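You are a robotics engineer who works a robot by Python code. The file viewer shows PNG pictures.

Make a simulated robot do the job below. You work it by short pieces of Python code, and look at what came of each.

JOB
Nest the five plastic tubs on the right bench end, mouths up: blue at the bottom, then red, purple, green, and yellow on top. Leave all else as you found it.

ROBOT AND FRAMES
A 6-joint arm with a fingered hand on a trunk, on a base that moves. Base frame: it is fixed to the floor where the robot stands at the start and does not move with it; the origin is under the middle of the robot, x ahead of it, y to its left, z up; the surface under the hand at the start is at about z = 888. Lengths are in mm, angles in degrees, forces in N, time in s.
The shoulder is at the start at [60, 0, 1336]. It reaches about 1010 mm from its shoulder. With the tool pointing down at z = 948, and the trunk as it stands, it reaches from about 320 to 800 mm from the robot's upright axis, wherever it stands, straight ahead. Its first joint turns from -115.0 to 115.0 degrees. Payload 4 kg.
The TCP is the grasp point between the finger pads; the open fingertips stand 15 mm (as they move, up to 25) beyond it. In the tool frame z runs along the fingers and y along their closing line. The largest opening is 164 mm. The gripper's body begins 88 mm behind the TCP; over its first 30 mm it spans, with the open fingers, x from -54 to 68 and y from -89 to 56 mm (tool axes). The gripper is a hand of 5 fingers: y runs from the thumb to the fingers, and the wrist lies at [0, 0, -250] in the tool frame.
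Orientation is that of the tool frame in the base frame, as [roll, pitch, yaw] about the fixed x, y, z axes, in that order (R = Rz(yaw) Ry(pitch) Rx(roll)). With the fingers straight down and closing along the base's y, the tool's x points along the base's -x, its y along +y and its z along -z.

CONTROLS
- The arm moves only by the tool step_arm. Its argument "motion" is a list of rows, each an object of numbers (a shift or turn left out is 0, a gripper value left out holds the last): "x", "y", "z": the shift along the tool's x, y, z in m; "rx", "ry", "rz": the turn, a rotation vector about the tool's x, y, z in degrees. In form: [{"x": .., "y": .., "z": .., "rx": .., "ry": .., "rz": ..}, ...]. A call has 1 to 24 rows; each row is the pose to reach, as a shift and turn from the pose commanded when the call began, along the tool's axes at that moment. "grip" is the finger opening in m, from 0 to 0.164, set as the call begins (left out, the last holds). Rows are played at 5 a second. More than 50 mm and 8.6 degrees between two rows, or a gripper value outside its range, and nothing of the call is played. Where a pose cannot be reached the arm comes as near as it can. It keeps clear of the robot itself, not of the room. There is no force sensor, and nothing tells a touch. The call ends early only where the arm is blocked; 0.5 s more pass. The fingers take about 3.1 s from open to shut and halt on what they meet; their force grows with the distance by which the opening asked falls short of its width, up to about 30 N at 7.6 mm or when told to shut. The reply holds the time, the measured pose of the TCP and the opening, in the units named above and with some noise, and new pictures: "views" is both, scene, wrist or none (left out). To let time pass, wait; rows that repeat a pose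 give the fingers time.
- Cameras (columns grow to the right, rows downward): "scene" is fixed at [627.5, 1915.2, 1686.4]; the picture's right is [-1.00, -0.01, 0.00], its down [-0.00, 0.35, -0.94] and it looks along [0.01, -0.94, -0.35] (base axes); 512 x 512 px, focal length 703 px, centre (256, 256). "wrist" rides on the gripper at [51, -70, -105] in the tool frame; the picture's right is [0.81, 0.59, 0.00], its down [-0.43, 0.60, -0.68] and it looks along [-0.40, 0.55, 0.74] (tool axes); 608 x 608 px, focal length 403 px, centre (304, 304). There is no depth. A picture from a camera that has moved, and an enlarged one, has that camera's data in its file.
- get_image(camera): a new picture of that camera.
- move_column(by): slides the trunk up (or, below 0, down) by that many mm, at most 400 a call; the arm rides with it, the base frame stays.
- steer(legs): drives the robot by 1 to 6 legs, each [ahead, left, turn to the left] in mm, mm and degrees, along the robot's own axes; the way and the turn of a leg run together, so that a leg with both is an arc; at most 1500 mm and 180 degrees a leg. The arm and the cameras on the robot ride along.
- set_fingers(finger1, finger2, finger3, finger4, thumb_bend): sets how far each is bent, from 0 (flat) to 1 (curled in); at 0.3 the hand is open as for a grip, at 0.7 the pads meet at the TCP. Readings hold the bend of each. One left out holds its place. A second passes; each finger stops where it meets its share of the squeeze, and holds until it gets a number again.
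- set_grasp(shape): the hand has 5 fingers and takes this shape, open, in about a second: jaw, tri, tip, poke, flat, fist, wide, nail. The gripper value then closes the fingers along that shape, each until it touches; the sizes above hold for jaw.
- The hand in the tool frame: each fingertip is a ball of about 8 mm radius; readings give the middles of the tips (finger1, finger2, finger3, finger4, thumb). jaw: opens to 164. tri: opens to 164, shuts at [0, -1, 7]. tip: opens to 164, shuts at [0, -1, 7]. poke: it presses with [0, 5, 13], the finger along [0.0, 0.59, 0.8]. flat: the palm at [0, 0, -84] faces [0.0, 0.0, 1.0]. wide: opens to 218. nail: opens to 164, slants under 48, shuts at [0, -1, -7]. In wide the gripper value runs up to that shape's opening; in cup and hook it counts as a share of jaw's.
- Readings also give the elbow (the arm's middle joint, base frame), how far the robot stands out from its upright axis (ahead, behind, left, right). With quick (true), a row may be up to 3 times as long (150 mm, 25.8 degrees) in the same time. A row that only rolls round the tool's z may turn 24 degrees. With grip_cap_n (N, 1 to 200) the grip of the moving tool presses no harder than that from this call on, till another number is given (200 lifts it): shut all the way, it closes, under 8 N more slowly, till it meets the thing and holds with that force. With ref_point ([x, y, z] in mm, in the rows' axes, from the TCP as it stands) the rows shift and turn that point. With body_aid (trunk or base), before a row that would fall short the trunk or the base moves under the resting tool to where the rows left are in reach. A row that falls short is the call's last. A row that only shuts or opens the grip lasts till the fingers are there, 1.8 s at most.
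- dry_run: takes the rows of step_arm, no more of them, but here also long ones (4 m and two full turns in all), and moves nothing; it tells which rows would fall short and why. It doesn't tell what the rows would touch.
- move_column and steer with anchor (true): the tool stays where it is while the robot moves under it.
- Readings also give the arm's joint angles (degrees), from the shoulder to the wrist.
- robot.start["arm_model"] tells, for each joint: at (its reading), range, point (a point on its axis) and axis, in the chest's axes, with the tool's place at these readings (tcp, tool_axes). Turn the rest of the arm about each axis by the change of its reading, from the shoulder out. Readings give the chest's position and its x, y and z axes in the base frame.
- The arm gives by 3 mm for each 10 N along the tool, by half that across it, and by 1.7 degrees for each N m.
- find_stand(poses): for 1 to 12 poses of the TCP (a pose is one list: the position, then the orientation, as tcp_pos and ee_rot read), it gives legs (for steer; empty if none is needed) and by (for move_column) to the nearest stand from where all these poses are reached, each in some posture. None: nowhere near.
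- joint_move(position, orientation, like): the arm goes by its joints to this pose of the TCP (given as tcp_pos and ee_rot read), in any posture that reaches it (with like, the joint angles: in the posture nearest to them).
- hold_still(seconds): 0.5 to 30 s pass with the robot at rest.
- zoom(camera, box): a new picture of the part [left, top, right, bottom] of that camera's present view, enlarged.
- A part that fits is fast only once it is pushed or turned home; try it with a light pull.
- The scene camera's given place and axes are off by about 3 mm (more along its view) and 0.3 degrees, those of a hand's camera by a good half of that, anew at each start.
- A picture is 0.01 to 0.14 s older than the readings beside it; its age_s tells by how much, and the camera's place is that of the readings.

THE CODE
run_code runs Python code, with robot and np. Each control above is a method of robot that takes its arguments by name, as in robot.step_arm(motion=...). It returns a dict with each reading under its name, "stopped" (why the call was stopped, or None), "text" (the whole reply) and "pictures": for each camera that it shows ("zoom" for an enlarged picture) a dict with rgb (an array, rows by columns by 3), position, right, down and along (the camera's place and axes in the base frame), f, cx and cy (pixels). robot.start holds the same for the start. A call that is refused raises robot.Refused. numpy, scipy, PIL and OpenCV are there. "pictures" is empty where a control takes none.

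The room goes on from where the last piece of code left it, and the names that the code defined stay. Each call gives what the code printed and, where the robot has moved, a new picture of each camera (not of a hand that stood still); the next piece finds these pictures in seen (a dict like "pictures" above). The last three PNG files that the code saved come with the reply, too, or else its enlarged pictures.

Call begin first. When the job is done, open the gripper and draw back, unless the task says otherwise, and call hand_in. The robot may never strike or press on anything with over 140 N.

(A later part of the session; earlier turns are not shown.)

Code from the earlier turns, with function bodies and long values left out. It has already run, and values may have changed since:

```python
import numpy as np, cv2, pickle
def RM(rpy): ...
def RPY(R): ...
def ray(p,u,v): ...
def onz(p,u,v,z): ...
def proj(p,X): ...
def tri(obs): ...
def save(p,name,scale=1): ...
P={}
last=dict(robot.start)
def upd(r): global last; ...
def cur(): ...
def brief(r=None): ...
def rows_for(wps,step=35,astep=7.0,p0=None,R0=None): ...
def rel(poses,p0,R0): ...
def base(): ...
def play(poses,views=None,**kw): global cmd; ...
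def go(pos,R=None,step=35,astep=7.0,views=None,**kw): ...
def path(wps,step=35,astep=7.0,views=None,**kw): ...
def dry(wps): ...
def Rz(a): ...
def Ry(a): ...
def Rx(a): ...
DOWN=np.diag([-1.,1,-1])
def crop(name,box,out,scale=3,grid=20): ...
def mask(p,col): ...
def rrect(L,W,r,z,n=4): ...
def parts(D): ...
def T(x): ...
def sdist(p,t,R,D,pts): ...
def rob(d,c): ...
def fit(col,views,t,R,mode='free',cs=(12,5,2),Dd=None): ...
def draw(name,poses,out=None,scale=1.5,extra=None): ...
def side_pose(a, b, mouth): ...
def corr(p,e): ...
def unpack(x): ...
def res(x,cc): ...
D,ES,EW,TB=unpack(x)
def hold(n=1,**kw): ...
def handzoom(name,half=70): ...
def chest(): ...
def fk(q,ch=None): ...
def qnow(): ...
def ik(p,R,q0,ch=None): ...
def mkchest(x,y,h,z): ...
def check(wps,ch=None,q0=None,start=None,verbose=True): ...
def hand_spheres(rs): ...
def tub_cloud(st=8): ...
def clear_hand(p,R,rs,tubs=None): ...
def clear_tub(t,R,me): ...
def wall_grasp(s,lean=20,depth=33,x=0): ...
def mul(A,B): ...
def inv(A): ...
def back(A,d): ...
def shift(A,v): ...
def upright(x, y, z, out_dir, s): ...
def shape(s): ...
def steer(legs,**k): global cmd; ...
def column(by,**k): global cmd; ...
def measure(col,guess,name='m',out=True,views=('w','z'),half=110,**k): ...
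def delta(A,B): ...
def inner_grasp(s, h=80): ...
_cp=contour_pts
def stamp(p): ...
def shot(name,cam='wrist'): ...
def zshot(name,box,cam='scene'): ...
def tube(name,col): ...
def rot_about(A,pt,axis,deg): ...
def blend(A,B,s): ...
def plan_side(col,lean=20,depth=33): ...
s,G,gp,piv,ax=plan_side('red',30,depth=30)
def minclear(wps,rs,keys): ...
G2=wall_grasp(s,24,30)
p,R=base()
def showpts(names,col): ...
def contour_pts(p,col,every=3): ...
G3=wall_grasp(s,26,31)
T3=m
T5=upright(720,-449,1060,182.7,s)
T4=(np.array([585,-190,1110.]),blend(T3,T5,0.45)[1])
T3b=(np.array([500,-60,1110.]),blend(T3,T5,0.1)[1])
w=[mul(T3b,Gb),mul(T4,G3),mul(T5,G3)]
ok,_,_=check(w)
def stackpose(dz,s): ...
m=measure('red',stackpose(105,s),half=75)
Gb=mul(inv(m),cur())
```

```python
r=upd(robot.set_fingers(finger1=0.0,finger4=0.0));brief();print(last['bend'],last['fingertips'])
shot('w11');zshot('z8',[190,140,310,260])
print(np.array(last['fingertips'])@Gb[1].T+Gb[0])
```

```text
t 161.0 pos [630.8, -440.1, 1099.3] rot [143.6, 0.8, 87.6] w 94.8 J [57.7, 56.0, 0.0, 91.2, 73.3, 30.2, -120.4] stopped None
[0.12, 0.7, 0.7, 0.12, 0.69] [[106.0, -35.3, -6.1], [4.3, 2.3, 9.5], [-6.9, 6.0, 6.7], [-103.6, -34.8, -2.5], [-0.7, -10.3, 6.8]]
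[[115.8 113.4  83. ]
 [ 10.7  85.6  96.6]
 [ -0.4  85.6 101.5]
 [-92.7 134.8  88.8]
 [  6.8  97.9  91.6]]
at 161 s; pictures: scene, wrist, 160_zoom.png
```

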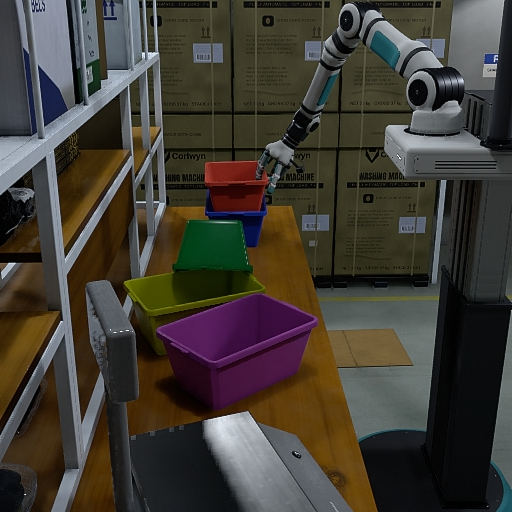

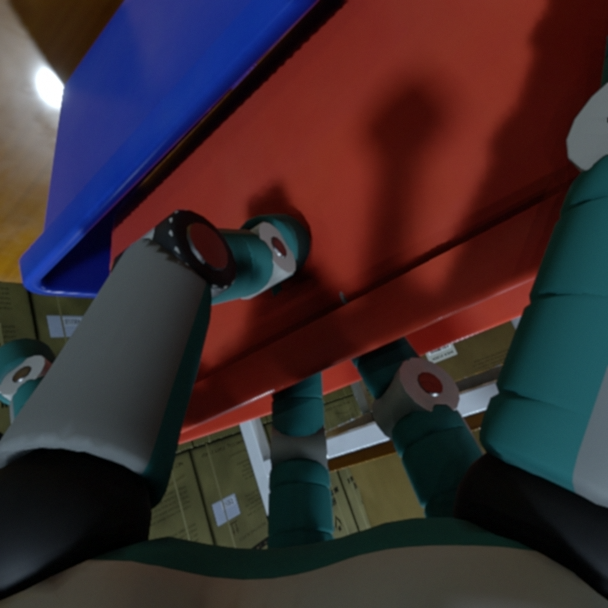

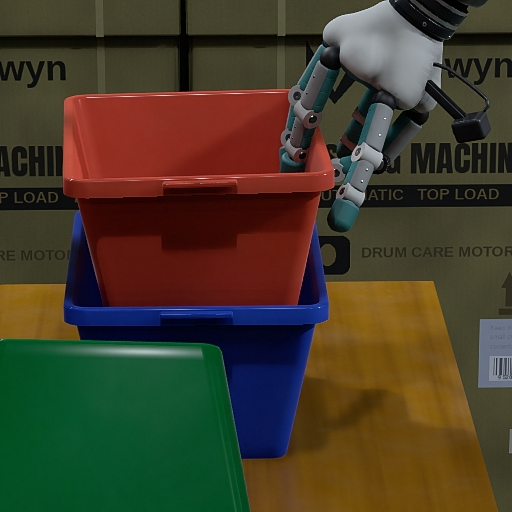

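```python
p,R=base()
go(p+[0,-4,-46],R,step=8);brief()
zshot('z8',[190,140,310,260]);a=P['z8']['rgb']
hold(8,grip=0.055);brief();print(last['fingertips'])
zshot('z9',[190,140,310,260]);save(np.hstack([a,P['z9']['rgb']]),'a.png')
```

```text
t 162.8 pos [630.9, -444.4, 1053.6] rot [143.6, 0.8, 87.5] w 100.7 J [58.0, 62.5, 0.0, 86.9, 77.0, 29.8, -124.7] stopped None
t 165.7 pos [630.8, -444.5, 1053.8] rot [143.4, 0.6, 87.5] w 55.2 J [58.1, 62.6, 0.0, 86.8, 77.4, 30.0, -125.3] stopped None
[[112.0, -35.8, -11.6], [21.0, 28.9, 6.5], [-21.3, 28.7, 5.8], [-111.8, -36.5, -10.0], [0.1, -35.4, 7.3]]
at 166 s; pictures: scene, wrist, a.png
```

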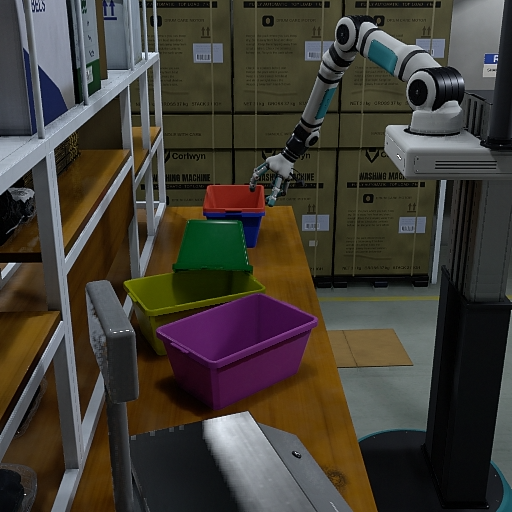

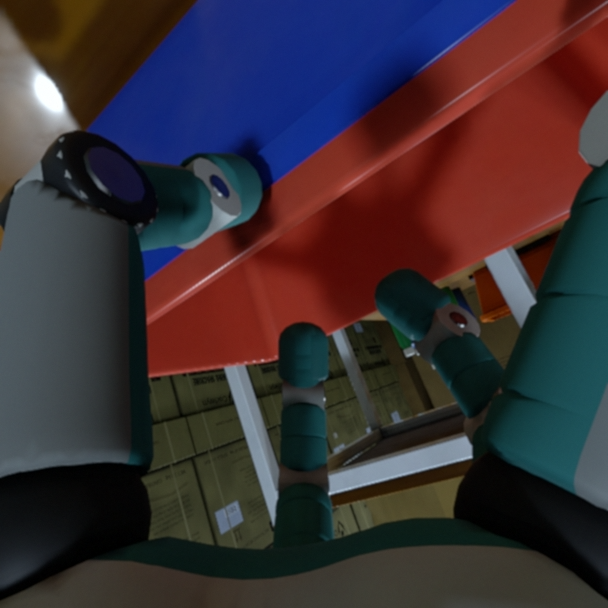

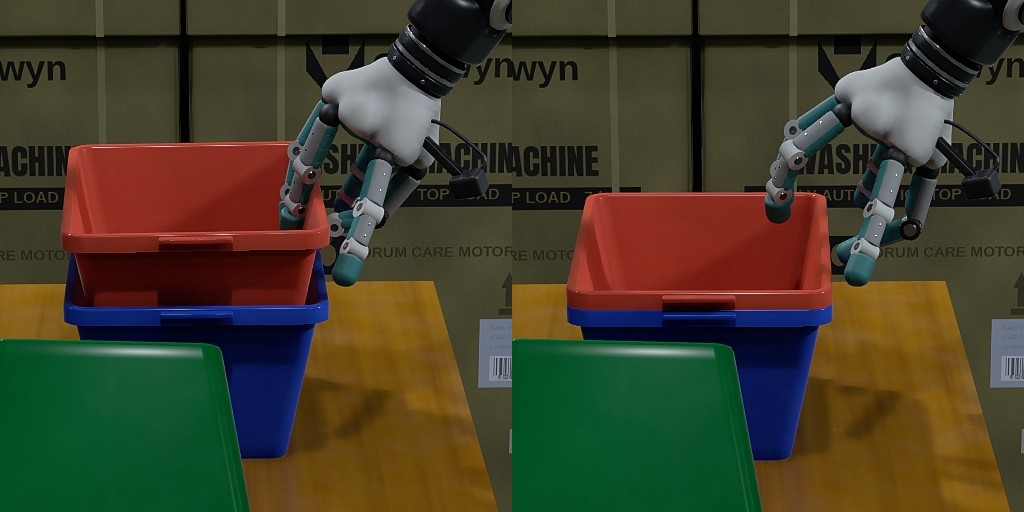

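```python
def withdraw_and_measure(col,dz):
    p,R=base()
    path([(p+np.array([-14,0,10]),R),(p+np.array([-30,0,70]),R),(np.array([585,-445,1200.]),R)],step=20);brief()
    shape('wide')
    go([640,-445,1270],Rz(-54)@DOWN);brief()
    m=measure(col,(np.r_[TB['blue'][0][:2],888+dz],Rz(92.7)),mode='flatz',half=70,cs=(6,3,1.5));TB[col]=m
    return m
m=withdraw_and_measure('red',14)
TB['blue']=(np.r_[m[0][:2],888],m[1])
```

```text
t 168.0 pos [584.3, -446.3, 1200.4] rot [143.4, 0.7, 87.5] w 55.2 J [62.3, 42.0, 0.0, 99.3, 63.2, 35.0, -112.5] stopped None
t 171.6 pos [638.8, -443.9, 1268.5] rot [180.0, 0.2, 126.1] w 217.7 J [47.0, 48.5, 0.0, 67.2, 0.1, 64.0, -83.2] stopped None
red t [ 723.7 -447.2  902.5] rpy [ 0.   0.  91.3] inl 0.62 out 0.00
at 172 s; pictures: scene, wrist, a.png
```

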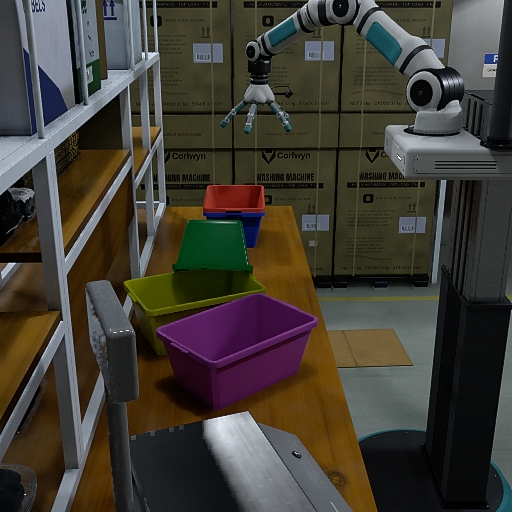

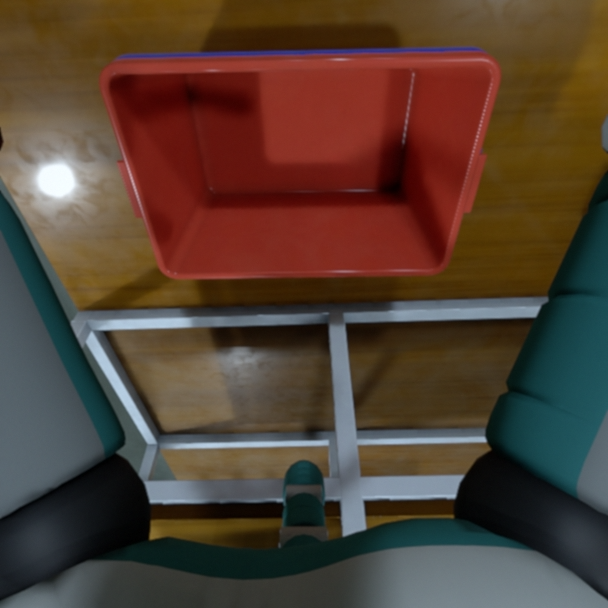

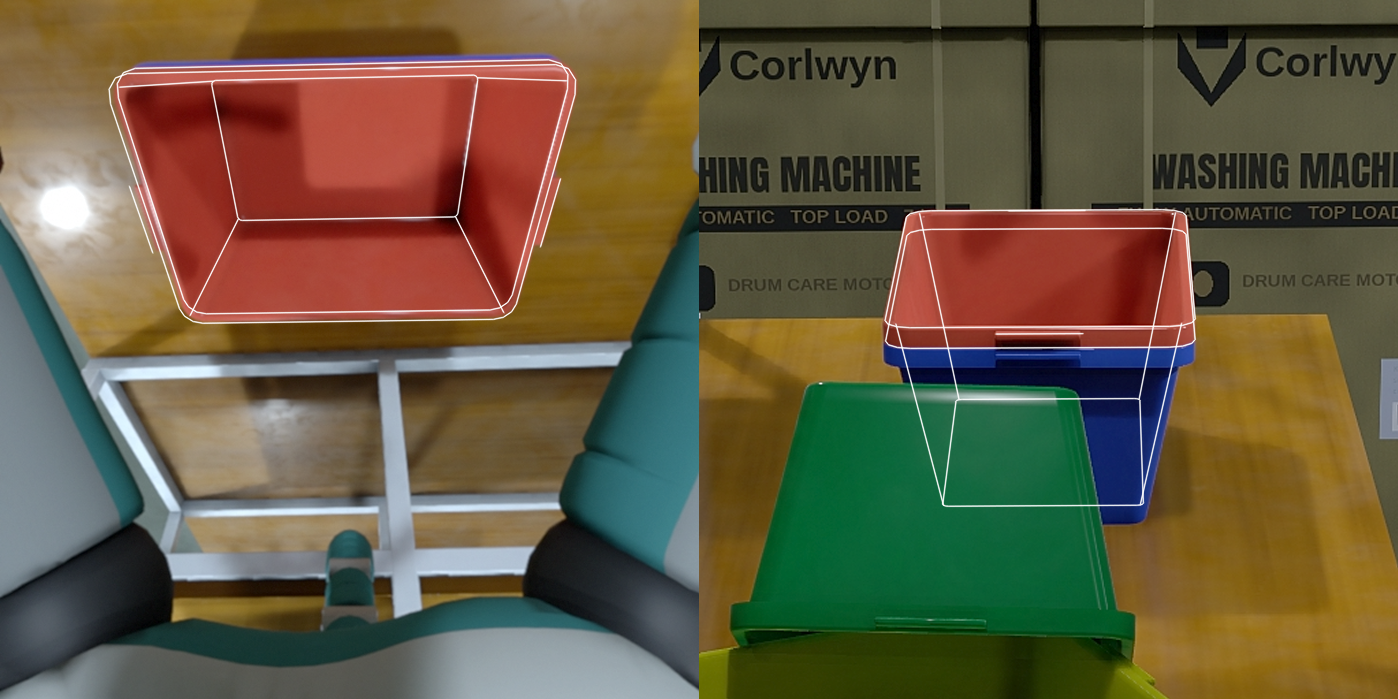

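```python
def stackpose(dz,s): return upright(TB['blue'][0][0],TB['blue'][0][1],888+dz,RPY(TB['blue'][1])[2]+90,s)
s=1;G=wall_grasp(s,25,31);T0=TB['purple'];gp=mul(T0,G);print(gp[0],gp[1][:,2])
Ts=[shift(T0,[-4,6,40]),shift(T0,[-10,0,290]),upright(720,250,1180,160,s),upright(740,-100,1180,182,s),shift(stackpose(180,s),[0,0,60]),stackpose(180,s),stackpose(75,s)]
for A in Ts:print(A[0],clear_tub(*A,'purple'))
wp=[(np.array([620,300,1300.]),Rz(-120)@DOWN),shift(back(gp,90),[0,0,80]),back(gp,90),gp]+[mul(A,G) for A in Ts]
for y in (130,170):
    print(y);check(wp,mkchest(122,y,0,1456))
```

```text
[615.8 606.1 998. ] [ 0.4 -0.4 -0.8]
[674.5 545.1 928.1] {'yellow': 28, 'blue': 665, 'red': 664, 'green': 108, 'bench': 40, 'shelf': 107}
[ 668.5  539.1 1178.1] {'yellow': 161, 'blue': 716, 'red': 710, 'green': 197, 'bench': 290, 'shelf': 113}
[ 720.  250. 1180.] {'yellow': 156, 'blue': 434, 'red': 429, 'green': 35, 'bench': 292, 'shelf': 103}
[ 740. -100. 1180.] {'yellow': 217, 'blue': 174, 'red': 161, 'green': 108, 'bench': 292, 'shelf': 141}
[ 723.7 -447.2 1128. ] {'yellow': 508, 'blue': 108, 'red': 94, 'green': 315, 'bench': 240, 'shelf': 171}
[ 723.7 -447.2 1068. ] {'yellow': 489, 'blue': 52, 'red': 40, 'green': 300, 'bench': 180, 'shelf': 171}
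[ 723.7 -447.2  963. ] {'yellow': 462, 'blue': 14, 'red': 11, 'green': 266, 'bench': 75, 'shelf': 171}
130
0 [ 620.  300. 1300.] q [-21.1  16.8 113.8   0.1  49.5  51. ] err 0.0 dq 14 margin 13 wrist [ 620.1  300.1 1550. ]
1 [ 579.5  644.9 1150.6] q [-64.4  67.1  58.8 -35.2  72.5 128.1] err 0.0 dq 17 margin 8 wrist [ 478.7  752.8 1352.3]
2 [ 579.5  644.9 1070.6] q [-64.4  77.   52.2 -35.8  69.8 130.1] err 0.0 dq 5 margin 10 wrist [ 478.7  752.8 1272.3]
3 [615.8 606.1 998. ] q [-60.2  84.4  49.6 -38.8  64.2 130.5] err 0.0 dq 4 margin 14 wrist [ 515.   714.  1199.7]
4 [ 611.8  612.1 1038. ] q [-60.7  78.9  54.1 -38.2  65.2 130.2] err 0.0 dq 6 margin 16 wrist [ 511.   720.  1239.7]
5 [ 605.8  606.1 1288. ] q [-60.9  50.2  68.9 -35.3  76.4 121.5] err 0.0 dq 7 margin 5 wrist [ 505.   714.  1489.7]
6 [ 633.6  281.5 1289.7] q [-32.7  10.9 133.2 -68.7  30.3 112.4] err 0.0 dq 16 margin 14 wrist [ 494.6  332.2 1491.2]
7 [ 648.1 -103.2 1289.7] q [  36.7   14.1  128.7 -108.1  -22.9   76.6] err 5.2 dq 92 margin 0 wrist [ 500.2 -108.3 1491.2]
8 [ 631.7 -449.3 1237.7] q [  62.5   52.7   72.5 -133.9  -47.3   86.2] err 0.0 dq 13 margin 24 wrist [ 483.8 -452.5 1439.2]
9 [ 631.7 -449.3 1177.7] q [  62.5   58.6   71.2 -130.5  -44.2   81.5] err 0.0 dq 6 margin 33 wrist [ 483.8 -452.5 1379.2]
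10 [ 631.7 -449.3 1072.7] q [  62.5   70.9   64.6 -125.5  -40.7   74.7] err 0.0 dq 6 margin 36 wrist [ 483.8 -452.5 1274.2]
170
0 [ 620.  300. 1300.] q [-16.4  15.1 116.2   0.1  48.8  46.4] err 0.0 dq 20 margin 8 wrist [ 620.1  300.1 1550. ]
1 [ 579.5  644.9 1150.6] q [-62.9  61.1  70.8 -37.1  67.  130.8] err 0.0 dq 17 margin 14 wrist [ 478.7  752.8 1352.3]
2 [ 579.5  644.9 1070.6] q [-62.9  70.7  65.3 -38.2  63.7 133.6] err 0.0 dq 5 margin 16 wrist [ 478.7  752.8 1272.3]
3 [615.8 606.1 998. ] q [-58.4  78.5  62.5 -42.1  58.1 134.6] err 0.0 dq 4 margin 20 wrist [ 515.   714.  1199.7]
4 [ 611.8  612.1 1038. ] q [-59.   73.2  66.2 -41.2  59.5 133.8] err 0.0 dq 5 margin 22 wrist [ 511.   720.  1239.7]
5 [ 605.8  606.1 1288. ] q [-59.1  44.5  79.1 -36.6  71.9 123. ] err 0.0 dq 7 margin 9 wrist [ 505.   714.  1489.7]
6 [ 633.6  281.5 1289.7] q [-27.2   8.4 136.6 -72.9  27.  112. ] err 0.0 dq 14 margin 10 wrist [ 494.6  332.2 1491.2]
7 [ 648.1 -103.2 1289.7] q [  41.    17.2  124.2 -112.5  -25.9   77.7] err 0.0 dq 70 margin 4 wrist [ 500.2 -108.3 1491.2]
8 [ 631.7 -449.3 1237.7] q [  64.    59.    60.7 -137.1  -52.1   90. ] err 0.0 dq 16 margin 27 wrist [ 483.8 -452.5 1439.2]
9 [ 631.7 -449.3 1177.7] q [  64.    64.7   59.2 -134.7  -49.1   86.2] err 0.0 dq 6 margin 29 wrist [ 483.8 -452.5 1379.2]
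10 [ 631.7 -449.3 1072.7] q [  64.    77.3   51.3 -131.5  -45.8   81.5] err 0.0 dq 7 margin 31 wrist [ 483.8 -452.5 1274.2]
at 172 s; pictures: none, as the robot has not moved
```

```python
def tilted(x,y,z,out,s,tilt):
    t,R=upright(x,y,z,out,s);return t,R@Rx(s*tilt)
Ts=[shift(T0,[-4,6,40]),shift(T0,[-10,0,240]),tilted(690,380,1190,150,s,15),tilted(690,130,1205,175,s,25),tilted(690,-150,1180,182,s,20),shift(stackpose(180,s),[0,0,40]),stackpose(180,s),stackpose(75,s)]
for A,B in zip(Ts[:-1],Ts[1:]):print(A[0],clear_tub(*A,'purple'),clear_tub(*blend(A,B,.5),'purple'))
wp=[(np.array([620,300,1300.]),Rz(-120)@DOWN),shift(back(gp,90),[0,0,80]),back(gp,90),gp]+[mul(A,G) for A in Ts]
check(wp,mkchest(122,140,0,1456))
```

```text
[674.5 545.1 928.1] {'yellow': 28, 'blue': 665, 'red': 664, 'green': 108, 'bench': 40, 'shelf': 107} {'yellow': 51, 'blue': 674, 'red': 671, 'green': 139, 'bench': 140, 'shelf': 110}
[ 668.5  539.1 1128.1] {'yellow': 115, 'blue': 698, 'red': 693, 'green': 169, 'bench': 240, 'shelf': 113} {'yellow': 126, 'blue': 617, 'red': 611, 'green': 117, 'bench': 261, 'shelf': 98}
[ 690.  380. 1190.] {'yellow': 148, 'blue': 546, 'red': 539, 'green': 75, 'bench': 284, 'shelf': 87} {'yellow': 151, 'blue': 440, 'red': 435, 'green': 31, 'bench': 285, 'shelf': 98}
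[ 690.  130. 1205.] {'yellow': 152, 'blue': 334, 'red': 327, 'green': 32, 'bench': 288, 'shelf': 118} {'yellow': 161, 'blue': 216, 'red': 206, 'green': 55, 'bench': 278, 'shelf': 135}
[ 690. -150. 1180.] {'yellow': 243, 'blue': 138, 'red': 124, 'green': 116, 'bench': 269, 'shelf': 153} {'yellow': 367, 'blue': 109, 'red': 95, 'green': 185, 'bench': 244, 'shelf': 160}
[ 723.7 -447.2 1108. ] {'yellow': 504, 'blue': 89, 'red': 75, 'green': 309, 'bench': 220, 'shelf': 171} {'yellow': 497, 'blue': 70, 'red': 57, 'green': 304, 'bench': 200, 'shelf': 171}
[ 723.7 -447.2 1068. ] {'yellow': 489, 'blue': 52, 'red': 40, 'green': 300, 'bench': 180, 'shelf': 171} {'yellow': 473, 'blue': 24, 'red': 21, 'green': 285, 'bench': 128, 'shelf': 171}
0 [ 620.  300. 1300.] q [-19.9  16.4 114.4   0.1  49.3  49.9] err 0.0 dq 15 margin 12 wrist [ 620.1  300.1 1550. ]
1 [ 579.5  644.9 1150.6] q [-64.   65.5  62.1 -35.6  71.  128.8] err 0.0 dq 17 margin 10 wrist [ 478.7  752.8 1352.3]
2 [ 579.5  644.9 1070.6] q [-64.   75.3  55.8 -36.4  68.2 131.1] err 0.0 dq 5 margin 12 wrist [ 478.7  752.8 1272.3]
3 [615.8 606.1 998. ] q [-59.7  82.7  53.2 -39.6  62.5 131.6] err 0.0 dq 4 margin 16 wrist [ 515.   714.  1199.7]
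4 [ 611.8  612.1 1038. ] q [-60.3  77.3  57.4 -38.9  63.6 131.1] err 0.0 dq 5 margin 17 wrist [ 511.   720.  1239.7]
5 [ 605.8  606.1 1238. ] q [-60.5  52.9  71.8 -36.4  71.6 124.7] err 0.0 dq 7 margin 9 wrist [ 505.   714.  1439.7]
6 [ 637.7  410.2 1319.8] q [-39.7  19.5 109.5 -27.7  46.9  88.2] err 0.0 dq 14 margin 18 wrist [ 559.1  455.7 1552.7]
7 [ 653.2  133.2 1343.3] q [  0.4   6.7 120.7  -1.3  41.4   5.5] err 0.0 dq 18 margin 24 wrist [ 604.4  137.6 1588.4]
8 [ 641.1 -151.7 1314.5] q [ 37.   18.8 110.1  16.1  39.4 -50.4] err 0.0 dq 12 margin 25 wrist [ 571.1 -154.1 1554.5]
9 [ 631.7 -449.3 1217.7] q [ 62.9  56.   69.5  46.3  47.3 -94.4] err 0.0 dq 11 margin 34 wrist [ 483.8 -452.5 1419.2]
10 [ 631.7 -449.3 1177.7] q [ 62.9  60.   68.4  48.4  45.4 -97.4] err 0.0 dq 4 margin 36 wrist [ 483.8 -452.5 1379.2]
11 [ 631.7 -449.3 1072.7] q [  62.9   72.4   61.6   52.9   41.8 -103.6] err 0.0 dq 7 margin 38 wrist [ 483.8 -452.5 1274.2]
at 172 s; pictures: none, as the robot has not moved
```

```python
path([(np.array([620,-100,1300.]),Rz(-60)@DOWN),(np.array([600,420,1300.]),Rz(-80)@DOWN)],step=45);brief()
steer([[0,90,0]]);brief()
n=measure('purple',TB['purple'],mode='flat',half=100,cs=(5,2));print(delta(n,TB['purple']));TB['purple']=n
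T0=n;gp=mul(T0,G)
w=[shift(back(gp,90),[0,0,80]),back(gp,90)]
ok,_,_=check(w)
if ok:
    shape('tri');path(w,grip=0.06);hold(3);brief();print(last['fingertips'])
    print([clear_hand(*back(gp,d),[112,38,38,112,38])['purple'] for d in (60,45,30,15,0)])
```

```text
t 176.8 pos [596.0, 420.9, 1296.2] rot [179.8, 0.0, 100.3] w 217.7 J [-41.7, 28.0, 0.0, 97.3, -0.1, 54.5, 31.4] stopped None
base [119.0, 142.3, -0.4] chest [121.3, 144.4, 1455.1] None
t 178.6 pos [596.2, 510.2, 1296.4] rot [179.8, 0.1, 100.3] w 217.7 J [-41.7, 28.0, 0.0, 97.3, -0.1, 54.5, 31.3] stopped None
purple t [677.4 537.1 888.1] rpy [ 0.1 -0.2 42.7] inl 0.66 out 0.01
(array([-1.1, -1.9,  0. ]), array([-0.,  0., -0.]))
0 [ 578.4  643.  1150.6] q [-64.   64.2  64.1 -35.9  70.2 129.3] err 0.0 dq 17 margin 11 wrist [ 477.7  751.  1352.3]
1 [ 578.4  643.  1070.6] q [-64.   74.   58.1 -36.7  67.2 131.6] err 0.0 dq 5 margin 12 wrist [ 477.7  751.  1272.3]
t 183.9 pos [581.1, 644.3, 1071.9] rot [143.8, -0.3, 42.7] w 60.6 J [-64.0, 73.9, 0.0, 58.0, -36.9, 67.4, 131.7] stopped None
[[110.5, -35.8, -9.4], [21.3, 31.1, 5.7], [-21.2, 29.7, 5.6], [-108.9, -35.3, -7.0], [-0.4, -38.4, 5.5]]
[27, 16, 10, 13, 17]
at 184 s; pictures: scene, wrist, a.png
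```

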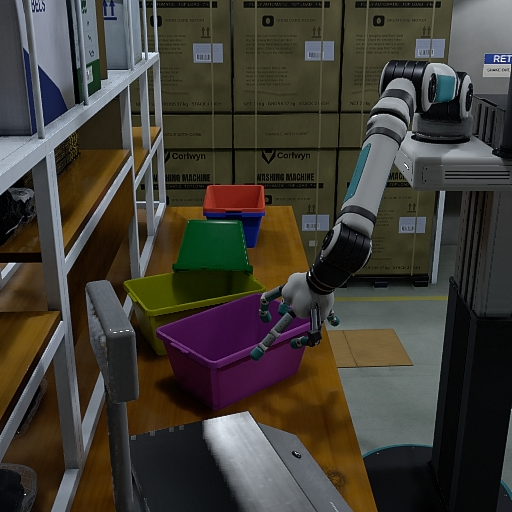

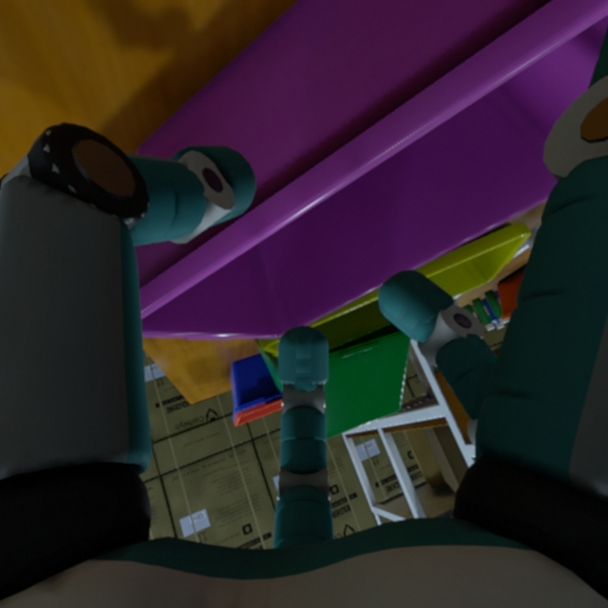

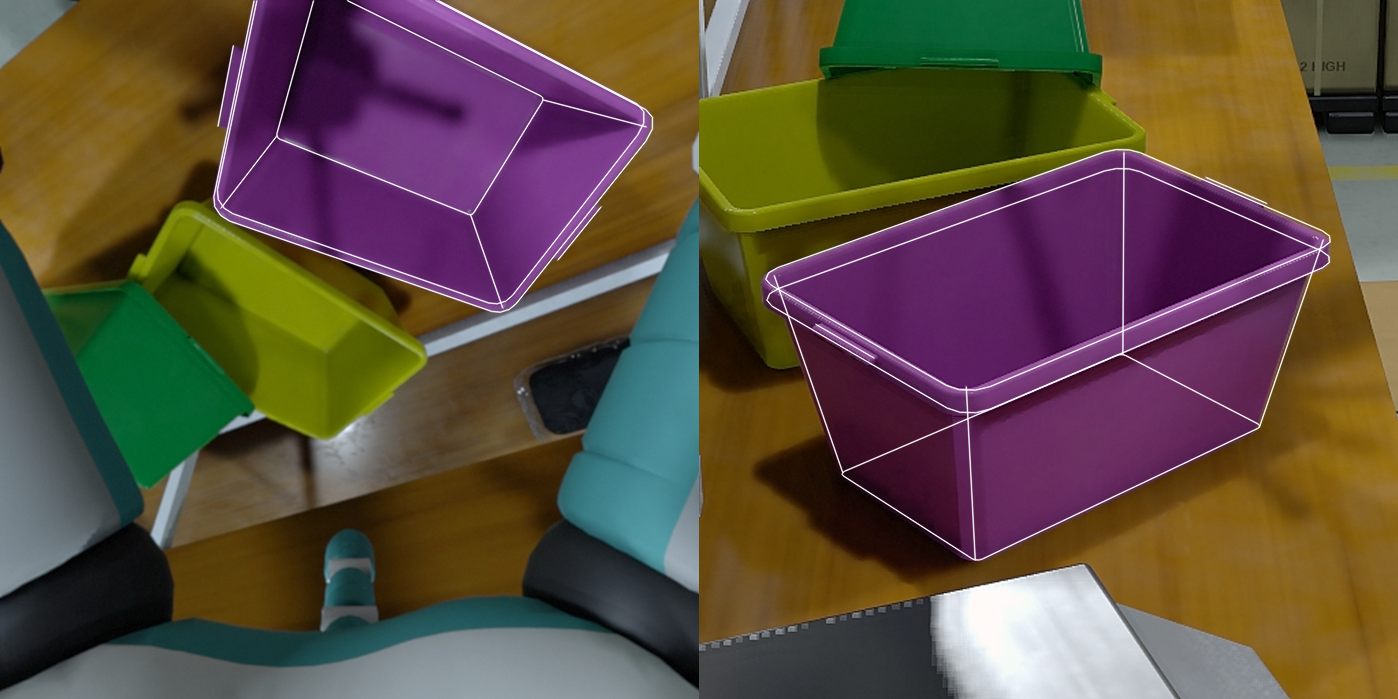

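```python
go(*gp,step=15);brief()
hold(10,grip=0.0,grip_cap_n=14);brief();print(last['fingertips'])
go(*mul(shift(T0,[-6,9,50]),G),step=10);brief();print(last['fingertips'])
nom=mul(cur(),inv(G));m=measure('purple',nom,half=110);Gb=mul(inv(m),cur());print(delta(m,nom),Gb[0],Gb[1][:,2],Gb[1][:,0],clear_tub(*m,'purple'))
```

```text
t 185.5 pos [617.6, 606.7, 998.0] rot [143.8, -0.2, 42.7] w 60.6 J [-59.7, 81.4, 0.0, 55.3, -40.1, 61.7, 132.4] stopped None
t 189.9 pos [617.3, 606.9, 998.0] rot [143.9, -0.3, 42.7] w 0.4 J [-59.7, 81.3, 0.0, 55.5, -40.1, 61.5, 132.4] stopped None
[[89.4, -28.6, 4.8], [6.0, 7.8, 7.4], [-6.0, 6.6, 7.1], [-98.0, -32.5, 0.5], [-0.7, -5.7, 5.7]]
t 191.5 pos [610.0, 613.8, 1048.4] rot [144.1, -0.4, 42.8] w 0.0 J [-60.6, 74.3, 0.0, 61.0, -39.0, 62.8, 131.8] stopped None
[[89.4, -28.6, 4.8], [6.0, 7.7, 7.8], [-5.6, 6.7, 7.8], [-98.0, -32.5, 0.5], [-0.7, -5.7, 5.7]]
purple t [666.9 552.7 934.3] rpy [ 4.3 -0.2 43.3] inl 0.29 out 0.00
(array([-5.7,  5.3, -3.8]), array([2.7, 2.8, 0.5])) [  0.9  91.8 107.5] [-0.  -0.6 -0.8] [ 1. -0.  0.] {'yellow': 27, 'blue': 666, 'red': 665, 'green': 109, 'bench': 41, 'shelf': 108}
at 191 s; pictures: scene, wrist, a.png
```

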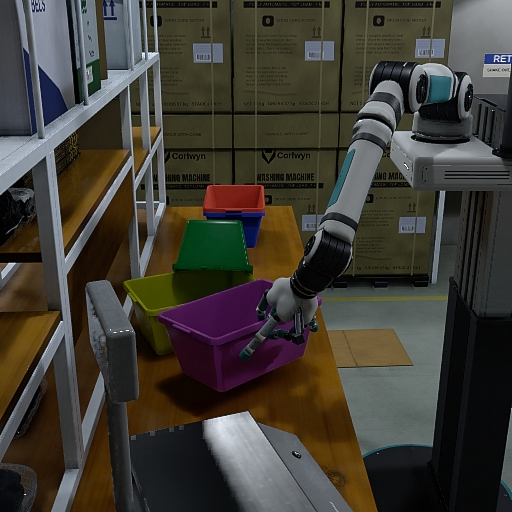

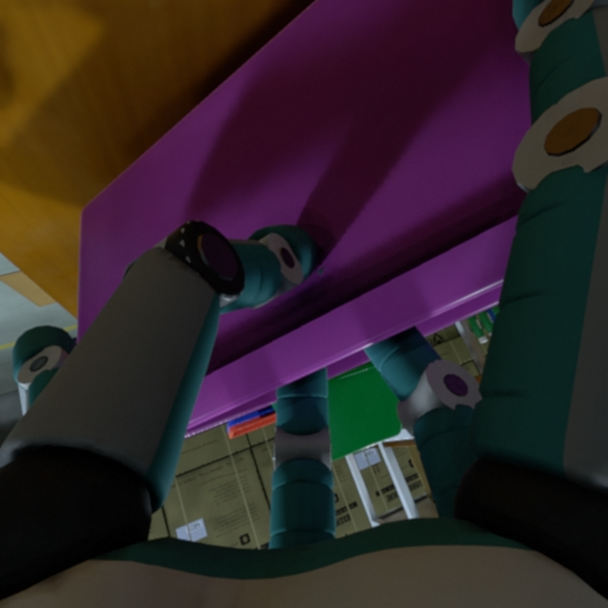

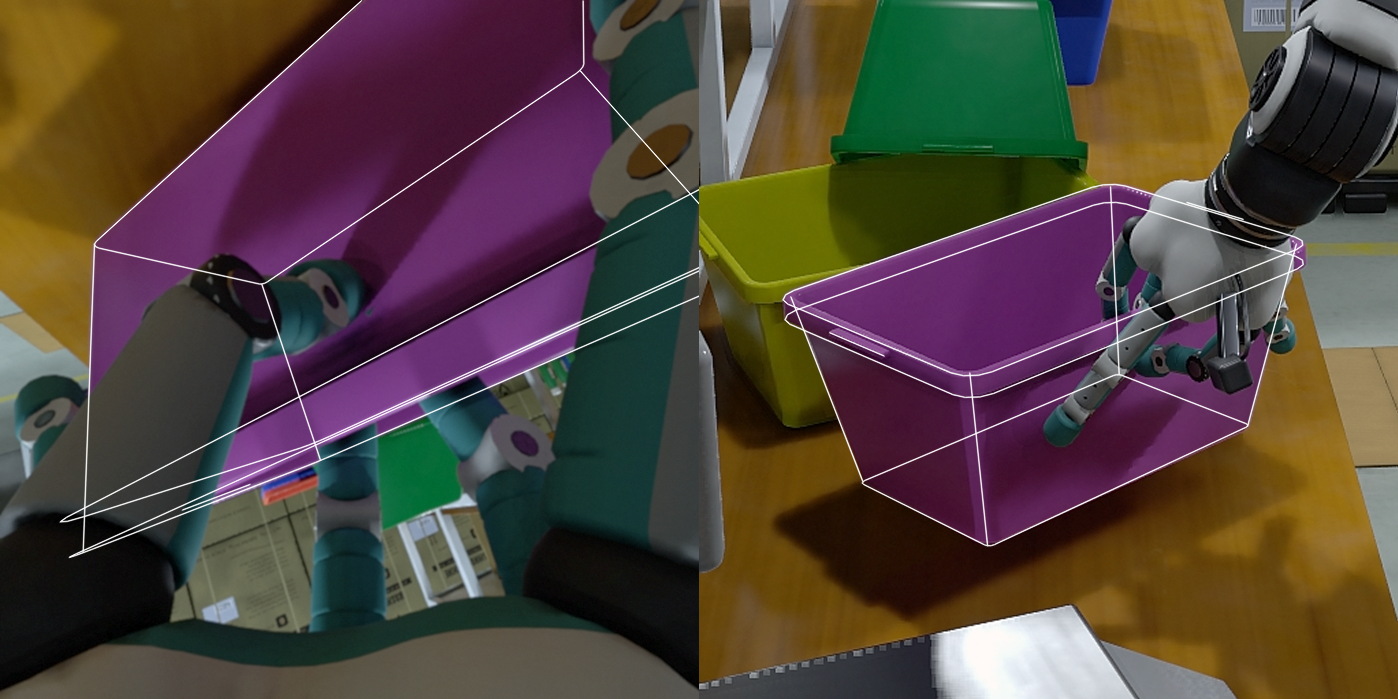

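```python
Ts=[shift(T0,[-10,5,240]),tilted(690,380,1195,150,s,12),tilted(690,130,1210,175,s,21),tilted(690,-150,1185,182,s,17),shift(stackpose(190,s),[0,0,30]),stackpose(190,s)]
w=[mul(A,Gb) for A in Ts]
ok,_,_=check(w)
if ok:
    path(w,step=25,astep=4);brief();print(last['fingertips'])
    T5=Ts[-1];m=measure('purple',T5,half=85);Gb=mul(inv(m),cur());print(delta(m,T5),Gb[0],Gb[1][:,2],Gb[1][:,0],clear_tub(*m,'purple'))
```

```text
0 [ 605.5  609.7 1235.8] q [-61.6  54.5  70.6 -39.3  74.1 127.1] err 0.0 dq 5 margin 7 wrist [ 496.1  727.9 1426.9]
1 [ 632.   414.5 1319.2] q [-43.3  18.8 112.3 -38.1  46.8  99.8] err 0.0 dq 14 margin 15 wrist [ 530.   474.2 1539.5]
2 [ 643.1  135.  1343.3] q [  0.3   1.2 128.5  -2.7  31.2   7.2] err 0.0 dq 24 margin 18 wrist [ 561.2  142.8 1579.3]
3 [ 633.6 -151.  1314.6] q [ 39.9  16.5 115.1  28.3  34.  -63.1] err 0.0 dq 16 margin 18 wrist [ 535.1 -153.9 1544.4]
4 [ 631.9 -448.4 1215.5] q [ 63.8  57.   69.8  52.5  47.7 -99.5] err 0.0 dq 12 margin 33 wrist [ 470.5 -451.4 1406.4]
5 [ 631.9 -448.4 1185.5] q [  63.8   60.1   68.9   54.1   46.4 -101.9] err 0.0 dq 3 margin 35 wrist [ 470.5 -451.4 1376.4]
t 204.9 pos [635.2, -449.2, 1186.3] rot [139.8, -0.4, 90.9] w 0.0 J [63.5, 59.1, 0.0, 70.2, 54.4, 45.9, -102.2] stopped None
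[[89.4, -28.6, 4.8], [5.2, 7.0, 6.9], [-5.6, 6.7, 7.8], [-98.0, -32.5, 0.5], [0.0, -7.3, 5.4]]
purple t [ 727.1 -446.7 1076.8] rpy [ 0.3 -0.2 89.3] inl 0.67 out 0.01
(array([ 3.5,  0.5, -1.2]), array([ 0.2,  0.3, -2. ])) [ -3.3  92.5 109. ] [ 0.  -0.6 -0.8] [1. 0. 0.] {'yellow': 492, 'blue': 57, 'red': 44, 'green': 301, 'bench': 188, 'shelf': 162}
at 205 s; pictures: scene, wrist, a.png
```

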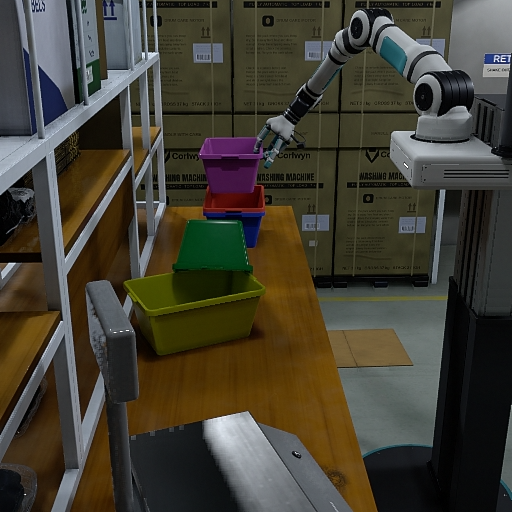

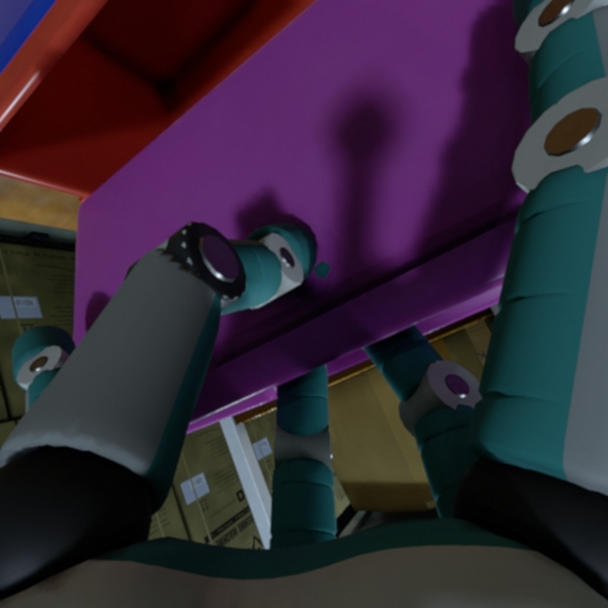

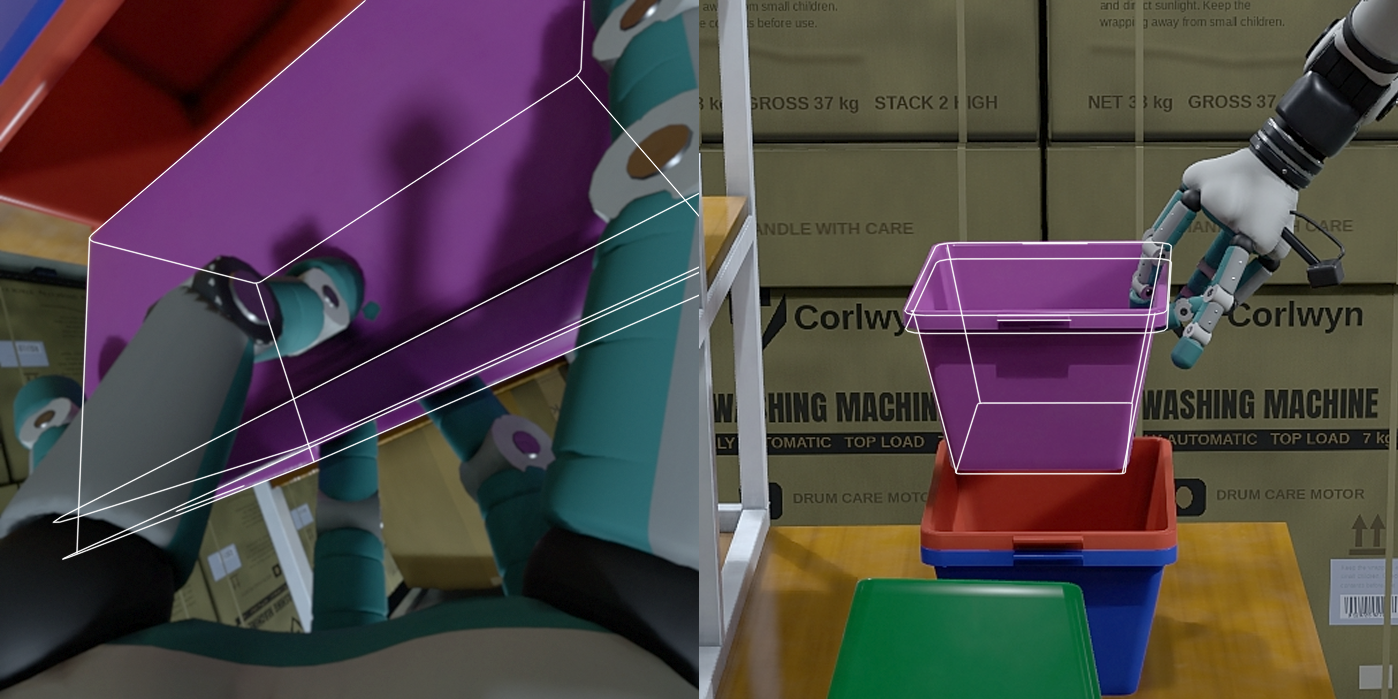

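```python
def spath(wps,**k):
    # path, with the present offset between commanded and measured pose taken out
    b=base();c=cur();off=b[0]-c[0];dR=b[1]@c[1].T
    return path([(p+off,dR@R) for p,R in wps],**k)
spath([mul(stackpose(170,s),Gb),mul(stackpose(14.5+105,s),Gb)],step=12,astep=2);brief()
upd(robot.set_fingers(finger1=0.0,finger4=0.0))
print(np.array(last['fingertips'])@Gb[1].T+Gb[0])
zshot('z8',[190,130,310,250]);a=P['z8']['rgb']
spath([mul(stackpose(14.5+57,s),Gb)],step=8);brief();print(delta(mul(cur(),inv(Gb)),stackpose(14.5,s)))
zshot('z9',[190,130,310,250]);save(np.hstack([a,P['z9']['rgb']]),'a.png')
```

```text
t 206.9 pos [629.4, -453.9, 1114.8] rot [139.3, 0.1, 92.8] w 0.4 J [64.4, 68.1, 0.0, 64.7, 57.4, 45.5, -108.8] stopped None
[[  98.   121.8   89.8]
 [   2.2   82.9  108.3]
 [  -8.7   82.6  108.5]
 [-108.2  117.9   89.1]
 [  -3.3   94.6  100.2]]
t 209.6 pos [633.5, -451.6, 1067.5] rot [139.7, -0.5, 92.8] w 91.6 J [64.0, 74.0, 0.0, 60.5, 58.2, 44.7, -109.8] stopped None
(array([ 1.8,  1.4, 55.6]), array([ 0.3,  0.2, -0.1]))
at 210 s; pictures: scene, wrist, a.png
```

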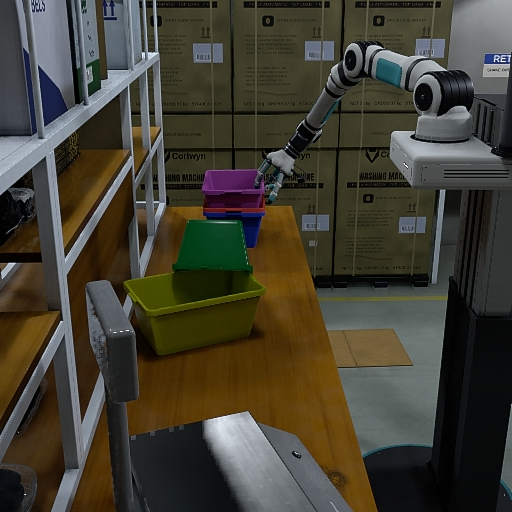

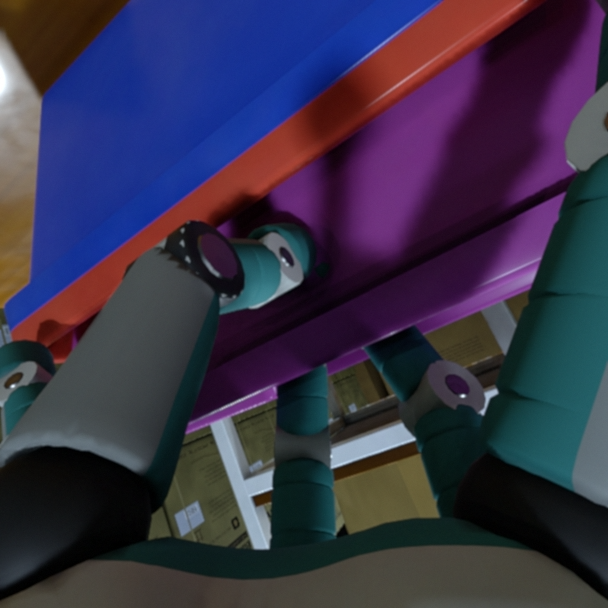

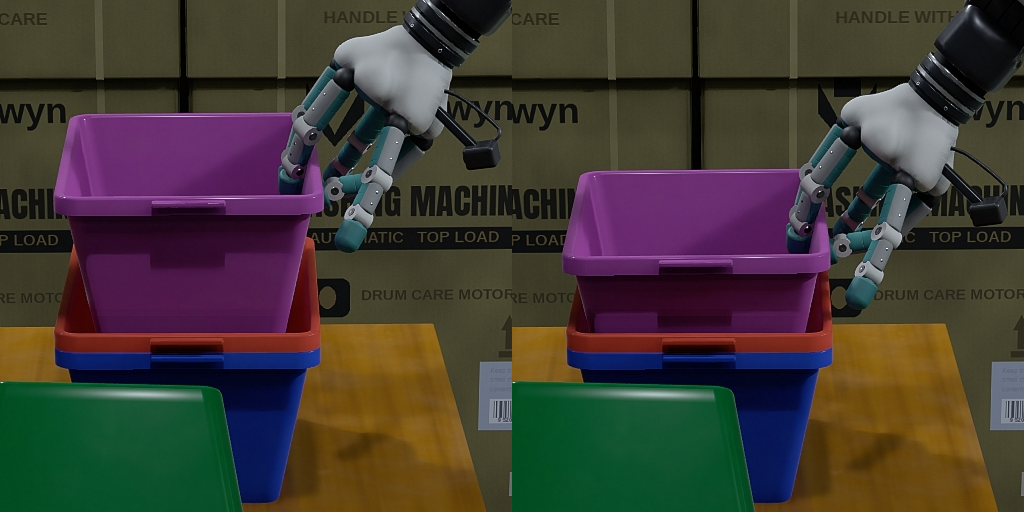

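```python
hold(8,grip=0.055);brief();print(last['fingertips'])
zshot('z9',[190,130,310,250]);save(P['z9'],'b.png')
m=withdraw_and_measure('purple',29)
TB['blue']=(np.r_[m[0][:2],888],m[1]);TB['red']=(np.r_[m[0][:2],902.5],m[1])
```

```text
t 212.9 pos [633.4, -451.9, 1067.4] rot [139.4, -0.5, 92.8] w 55.0 J [64.1, 74.2, 0.0, 60.3, 58.7, 44.8, -110.2] stopped None
[[111.8, -36.1, -10.9], [21.3, 28.2, 5.9], [-21.1, 28.6, 7.2], [-110.7, -35.9, -9.1], [0.0, -35.0, 6.7]]
t 215.2 pos [588.8, -446.6, 1198.7] rot [139.4, -0.5, 92.7] w 55.0 J [67.5, 55.3, 0.0, 75.6, 54.9, 48.8, -108.0] stopped None
t 219.1 pos [641.8, -445.3, 1268.5] rot [179.9, 0.0, 126.2] w 217.2 J [51.7, 66.5, 0.0, 34.7, 0.2, 78.6, -88.1] stopped None
purple t [ 724.8 -445.8  915.3] rpy [ 0.   0.  91.7] inl 0.72 out 0.00
at 219 s; pictures: scene, wrist, b.png, a.png
```

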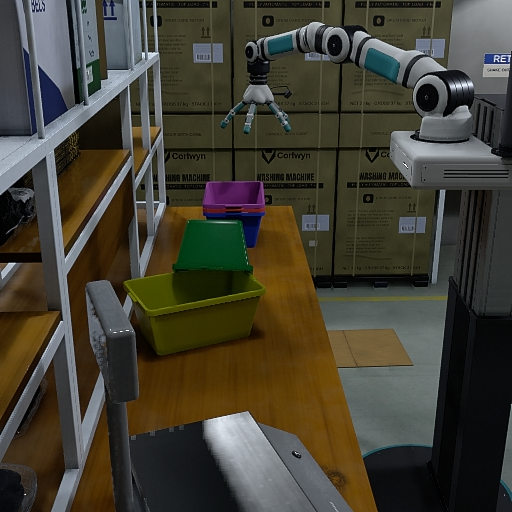

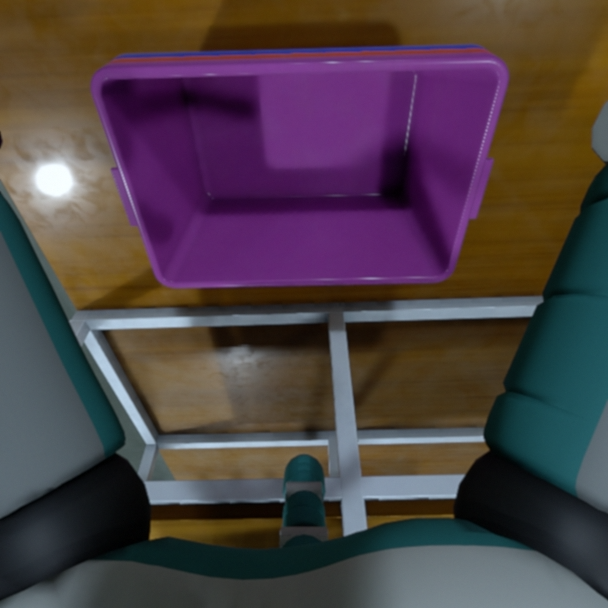

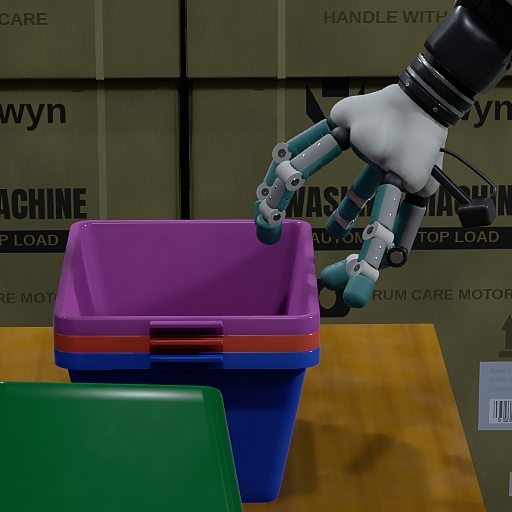

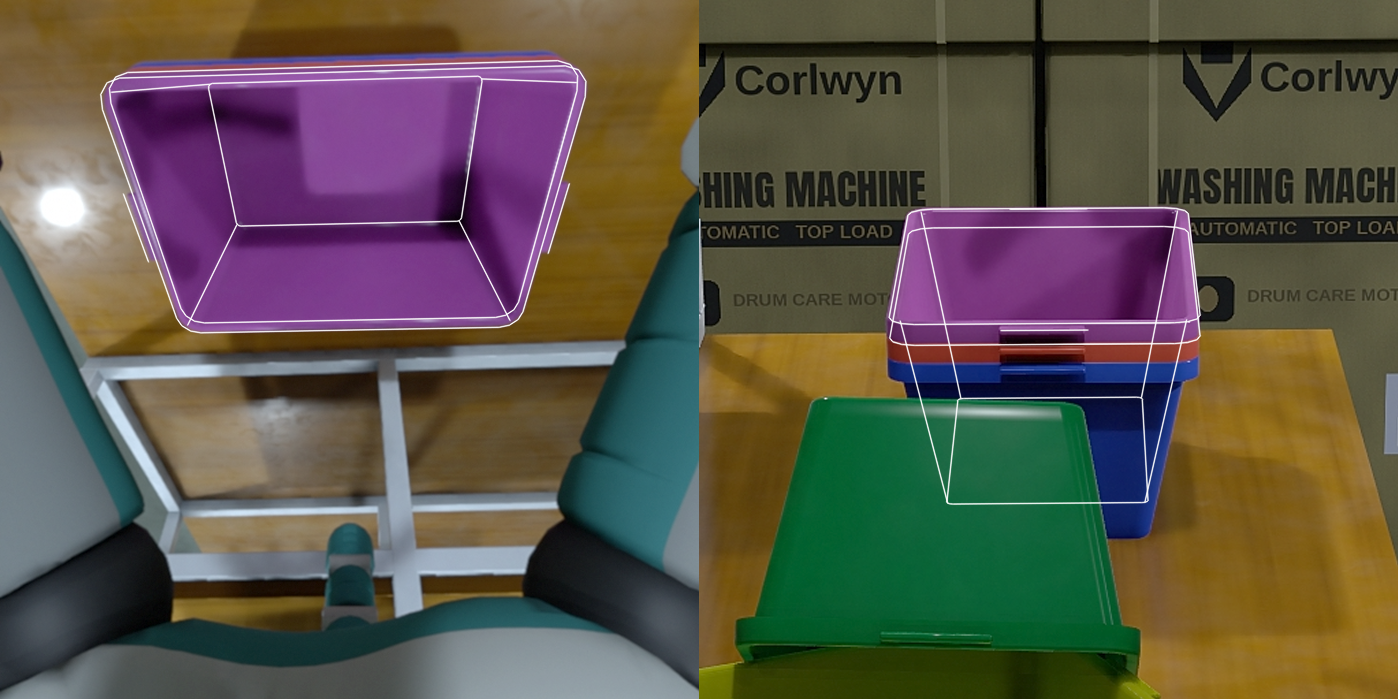

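```python
path([(np.array([620,-100,1320.]),Rz(-60)@DOWN),(np.array([620,250,1320.]),Rz(-90)@DOWN)],step=45);brief()
ims=[]
for b in (1.0,0.9,0.8):
    for i in range(3 if b==1.0 else 1): r=upd(robot.set_fingers(finger1=b,finger4=b,finger2=0.15,finger3=0.15,thumb_bend=0.15))
    print(b,last['bend'],last['fingertips']);ims.append(handzoom('hh',60)['rgb'])
save(np.hstack(ims),'a.png')
```

```text
t 223.4 pos [620.1, 249.1, 1318.1] rot [179.9, 0.0, 90.1] w 217.2 J [-13.7, 12.0, 0.0, 116.8, 0.2, 51.0, 13.3] stopped None
1.0 [0.59, 0.15, 0.15, 0.56, 0.3] [[26.8, -8.8, 7.9], [62.8, 88.1, -3.5], [-64.4, 88.2, -4.0], [-25.7, -9.5, 15.2], [0.1, -109.2, -3.5]]
0.9 [0.76, 0.15, 0.15, 0.65, 0.3] [[1.2, 0.4, -5.3], [62.8, 88.1, -3.5], [-64.4, 88.2, -4.0], [-9.7, -2.5, 12.3], [0.0, -112.6, -7.2]]
0.8 [0.8, 0.15, 0.15, 0.66, 0.31] [[-7.7, 3.6, -8.7], [62.8, 88.1, -3.5], [-64.4, 88.2, -4.0], [-10.5, -4.1, 10.0], [0.0, -112.6, -7.2]]
at 230 s; pictures: scene, wrist, a.png
```

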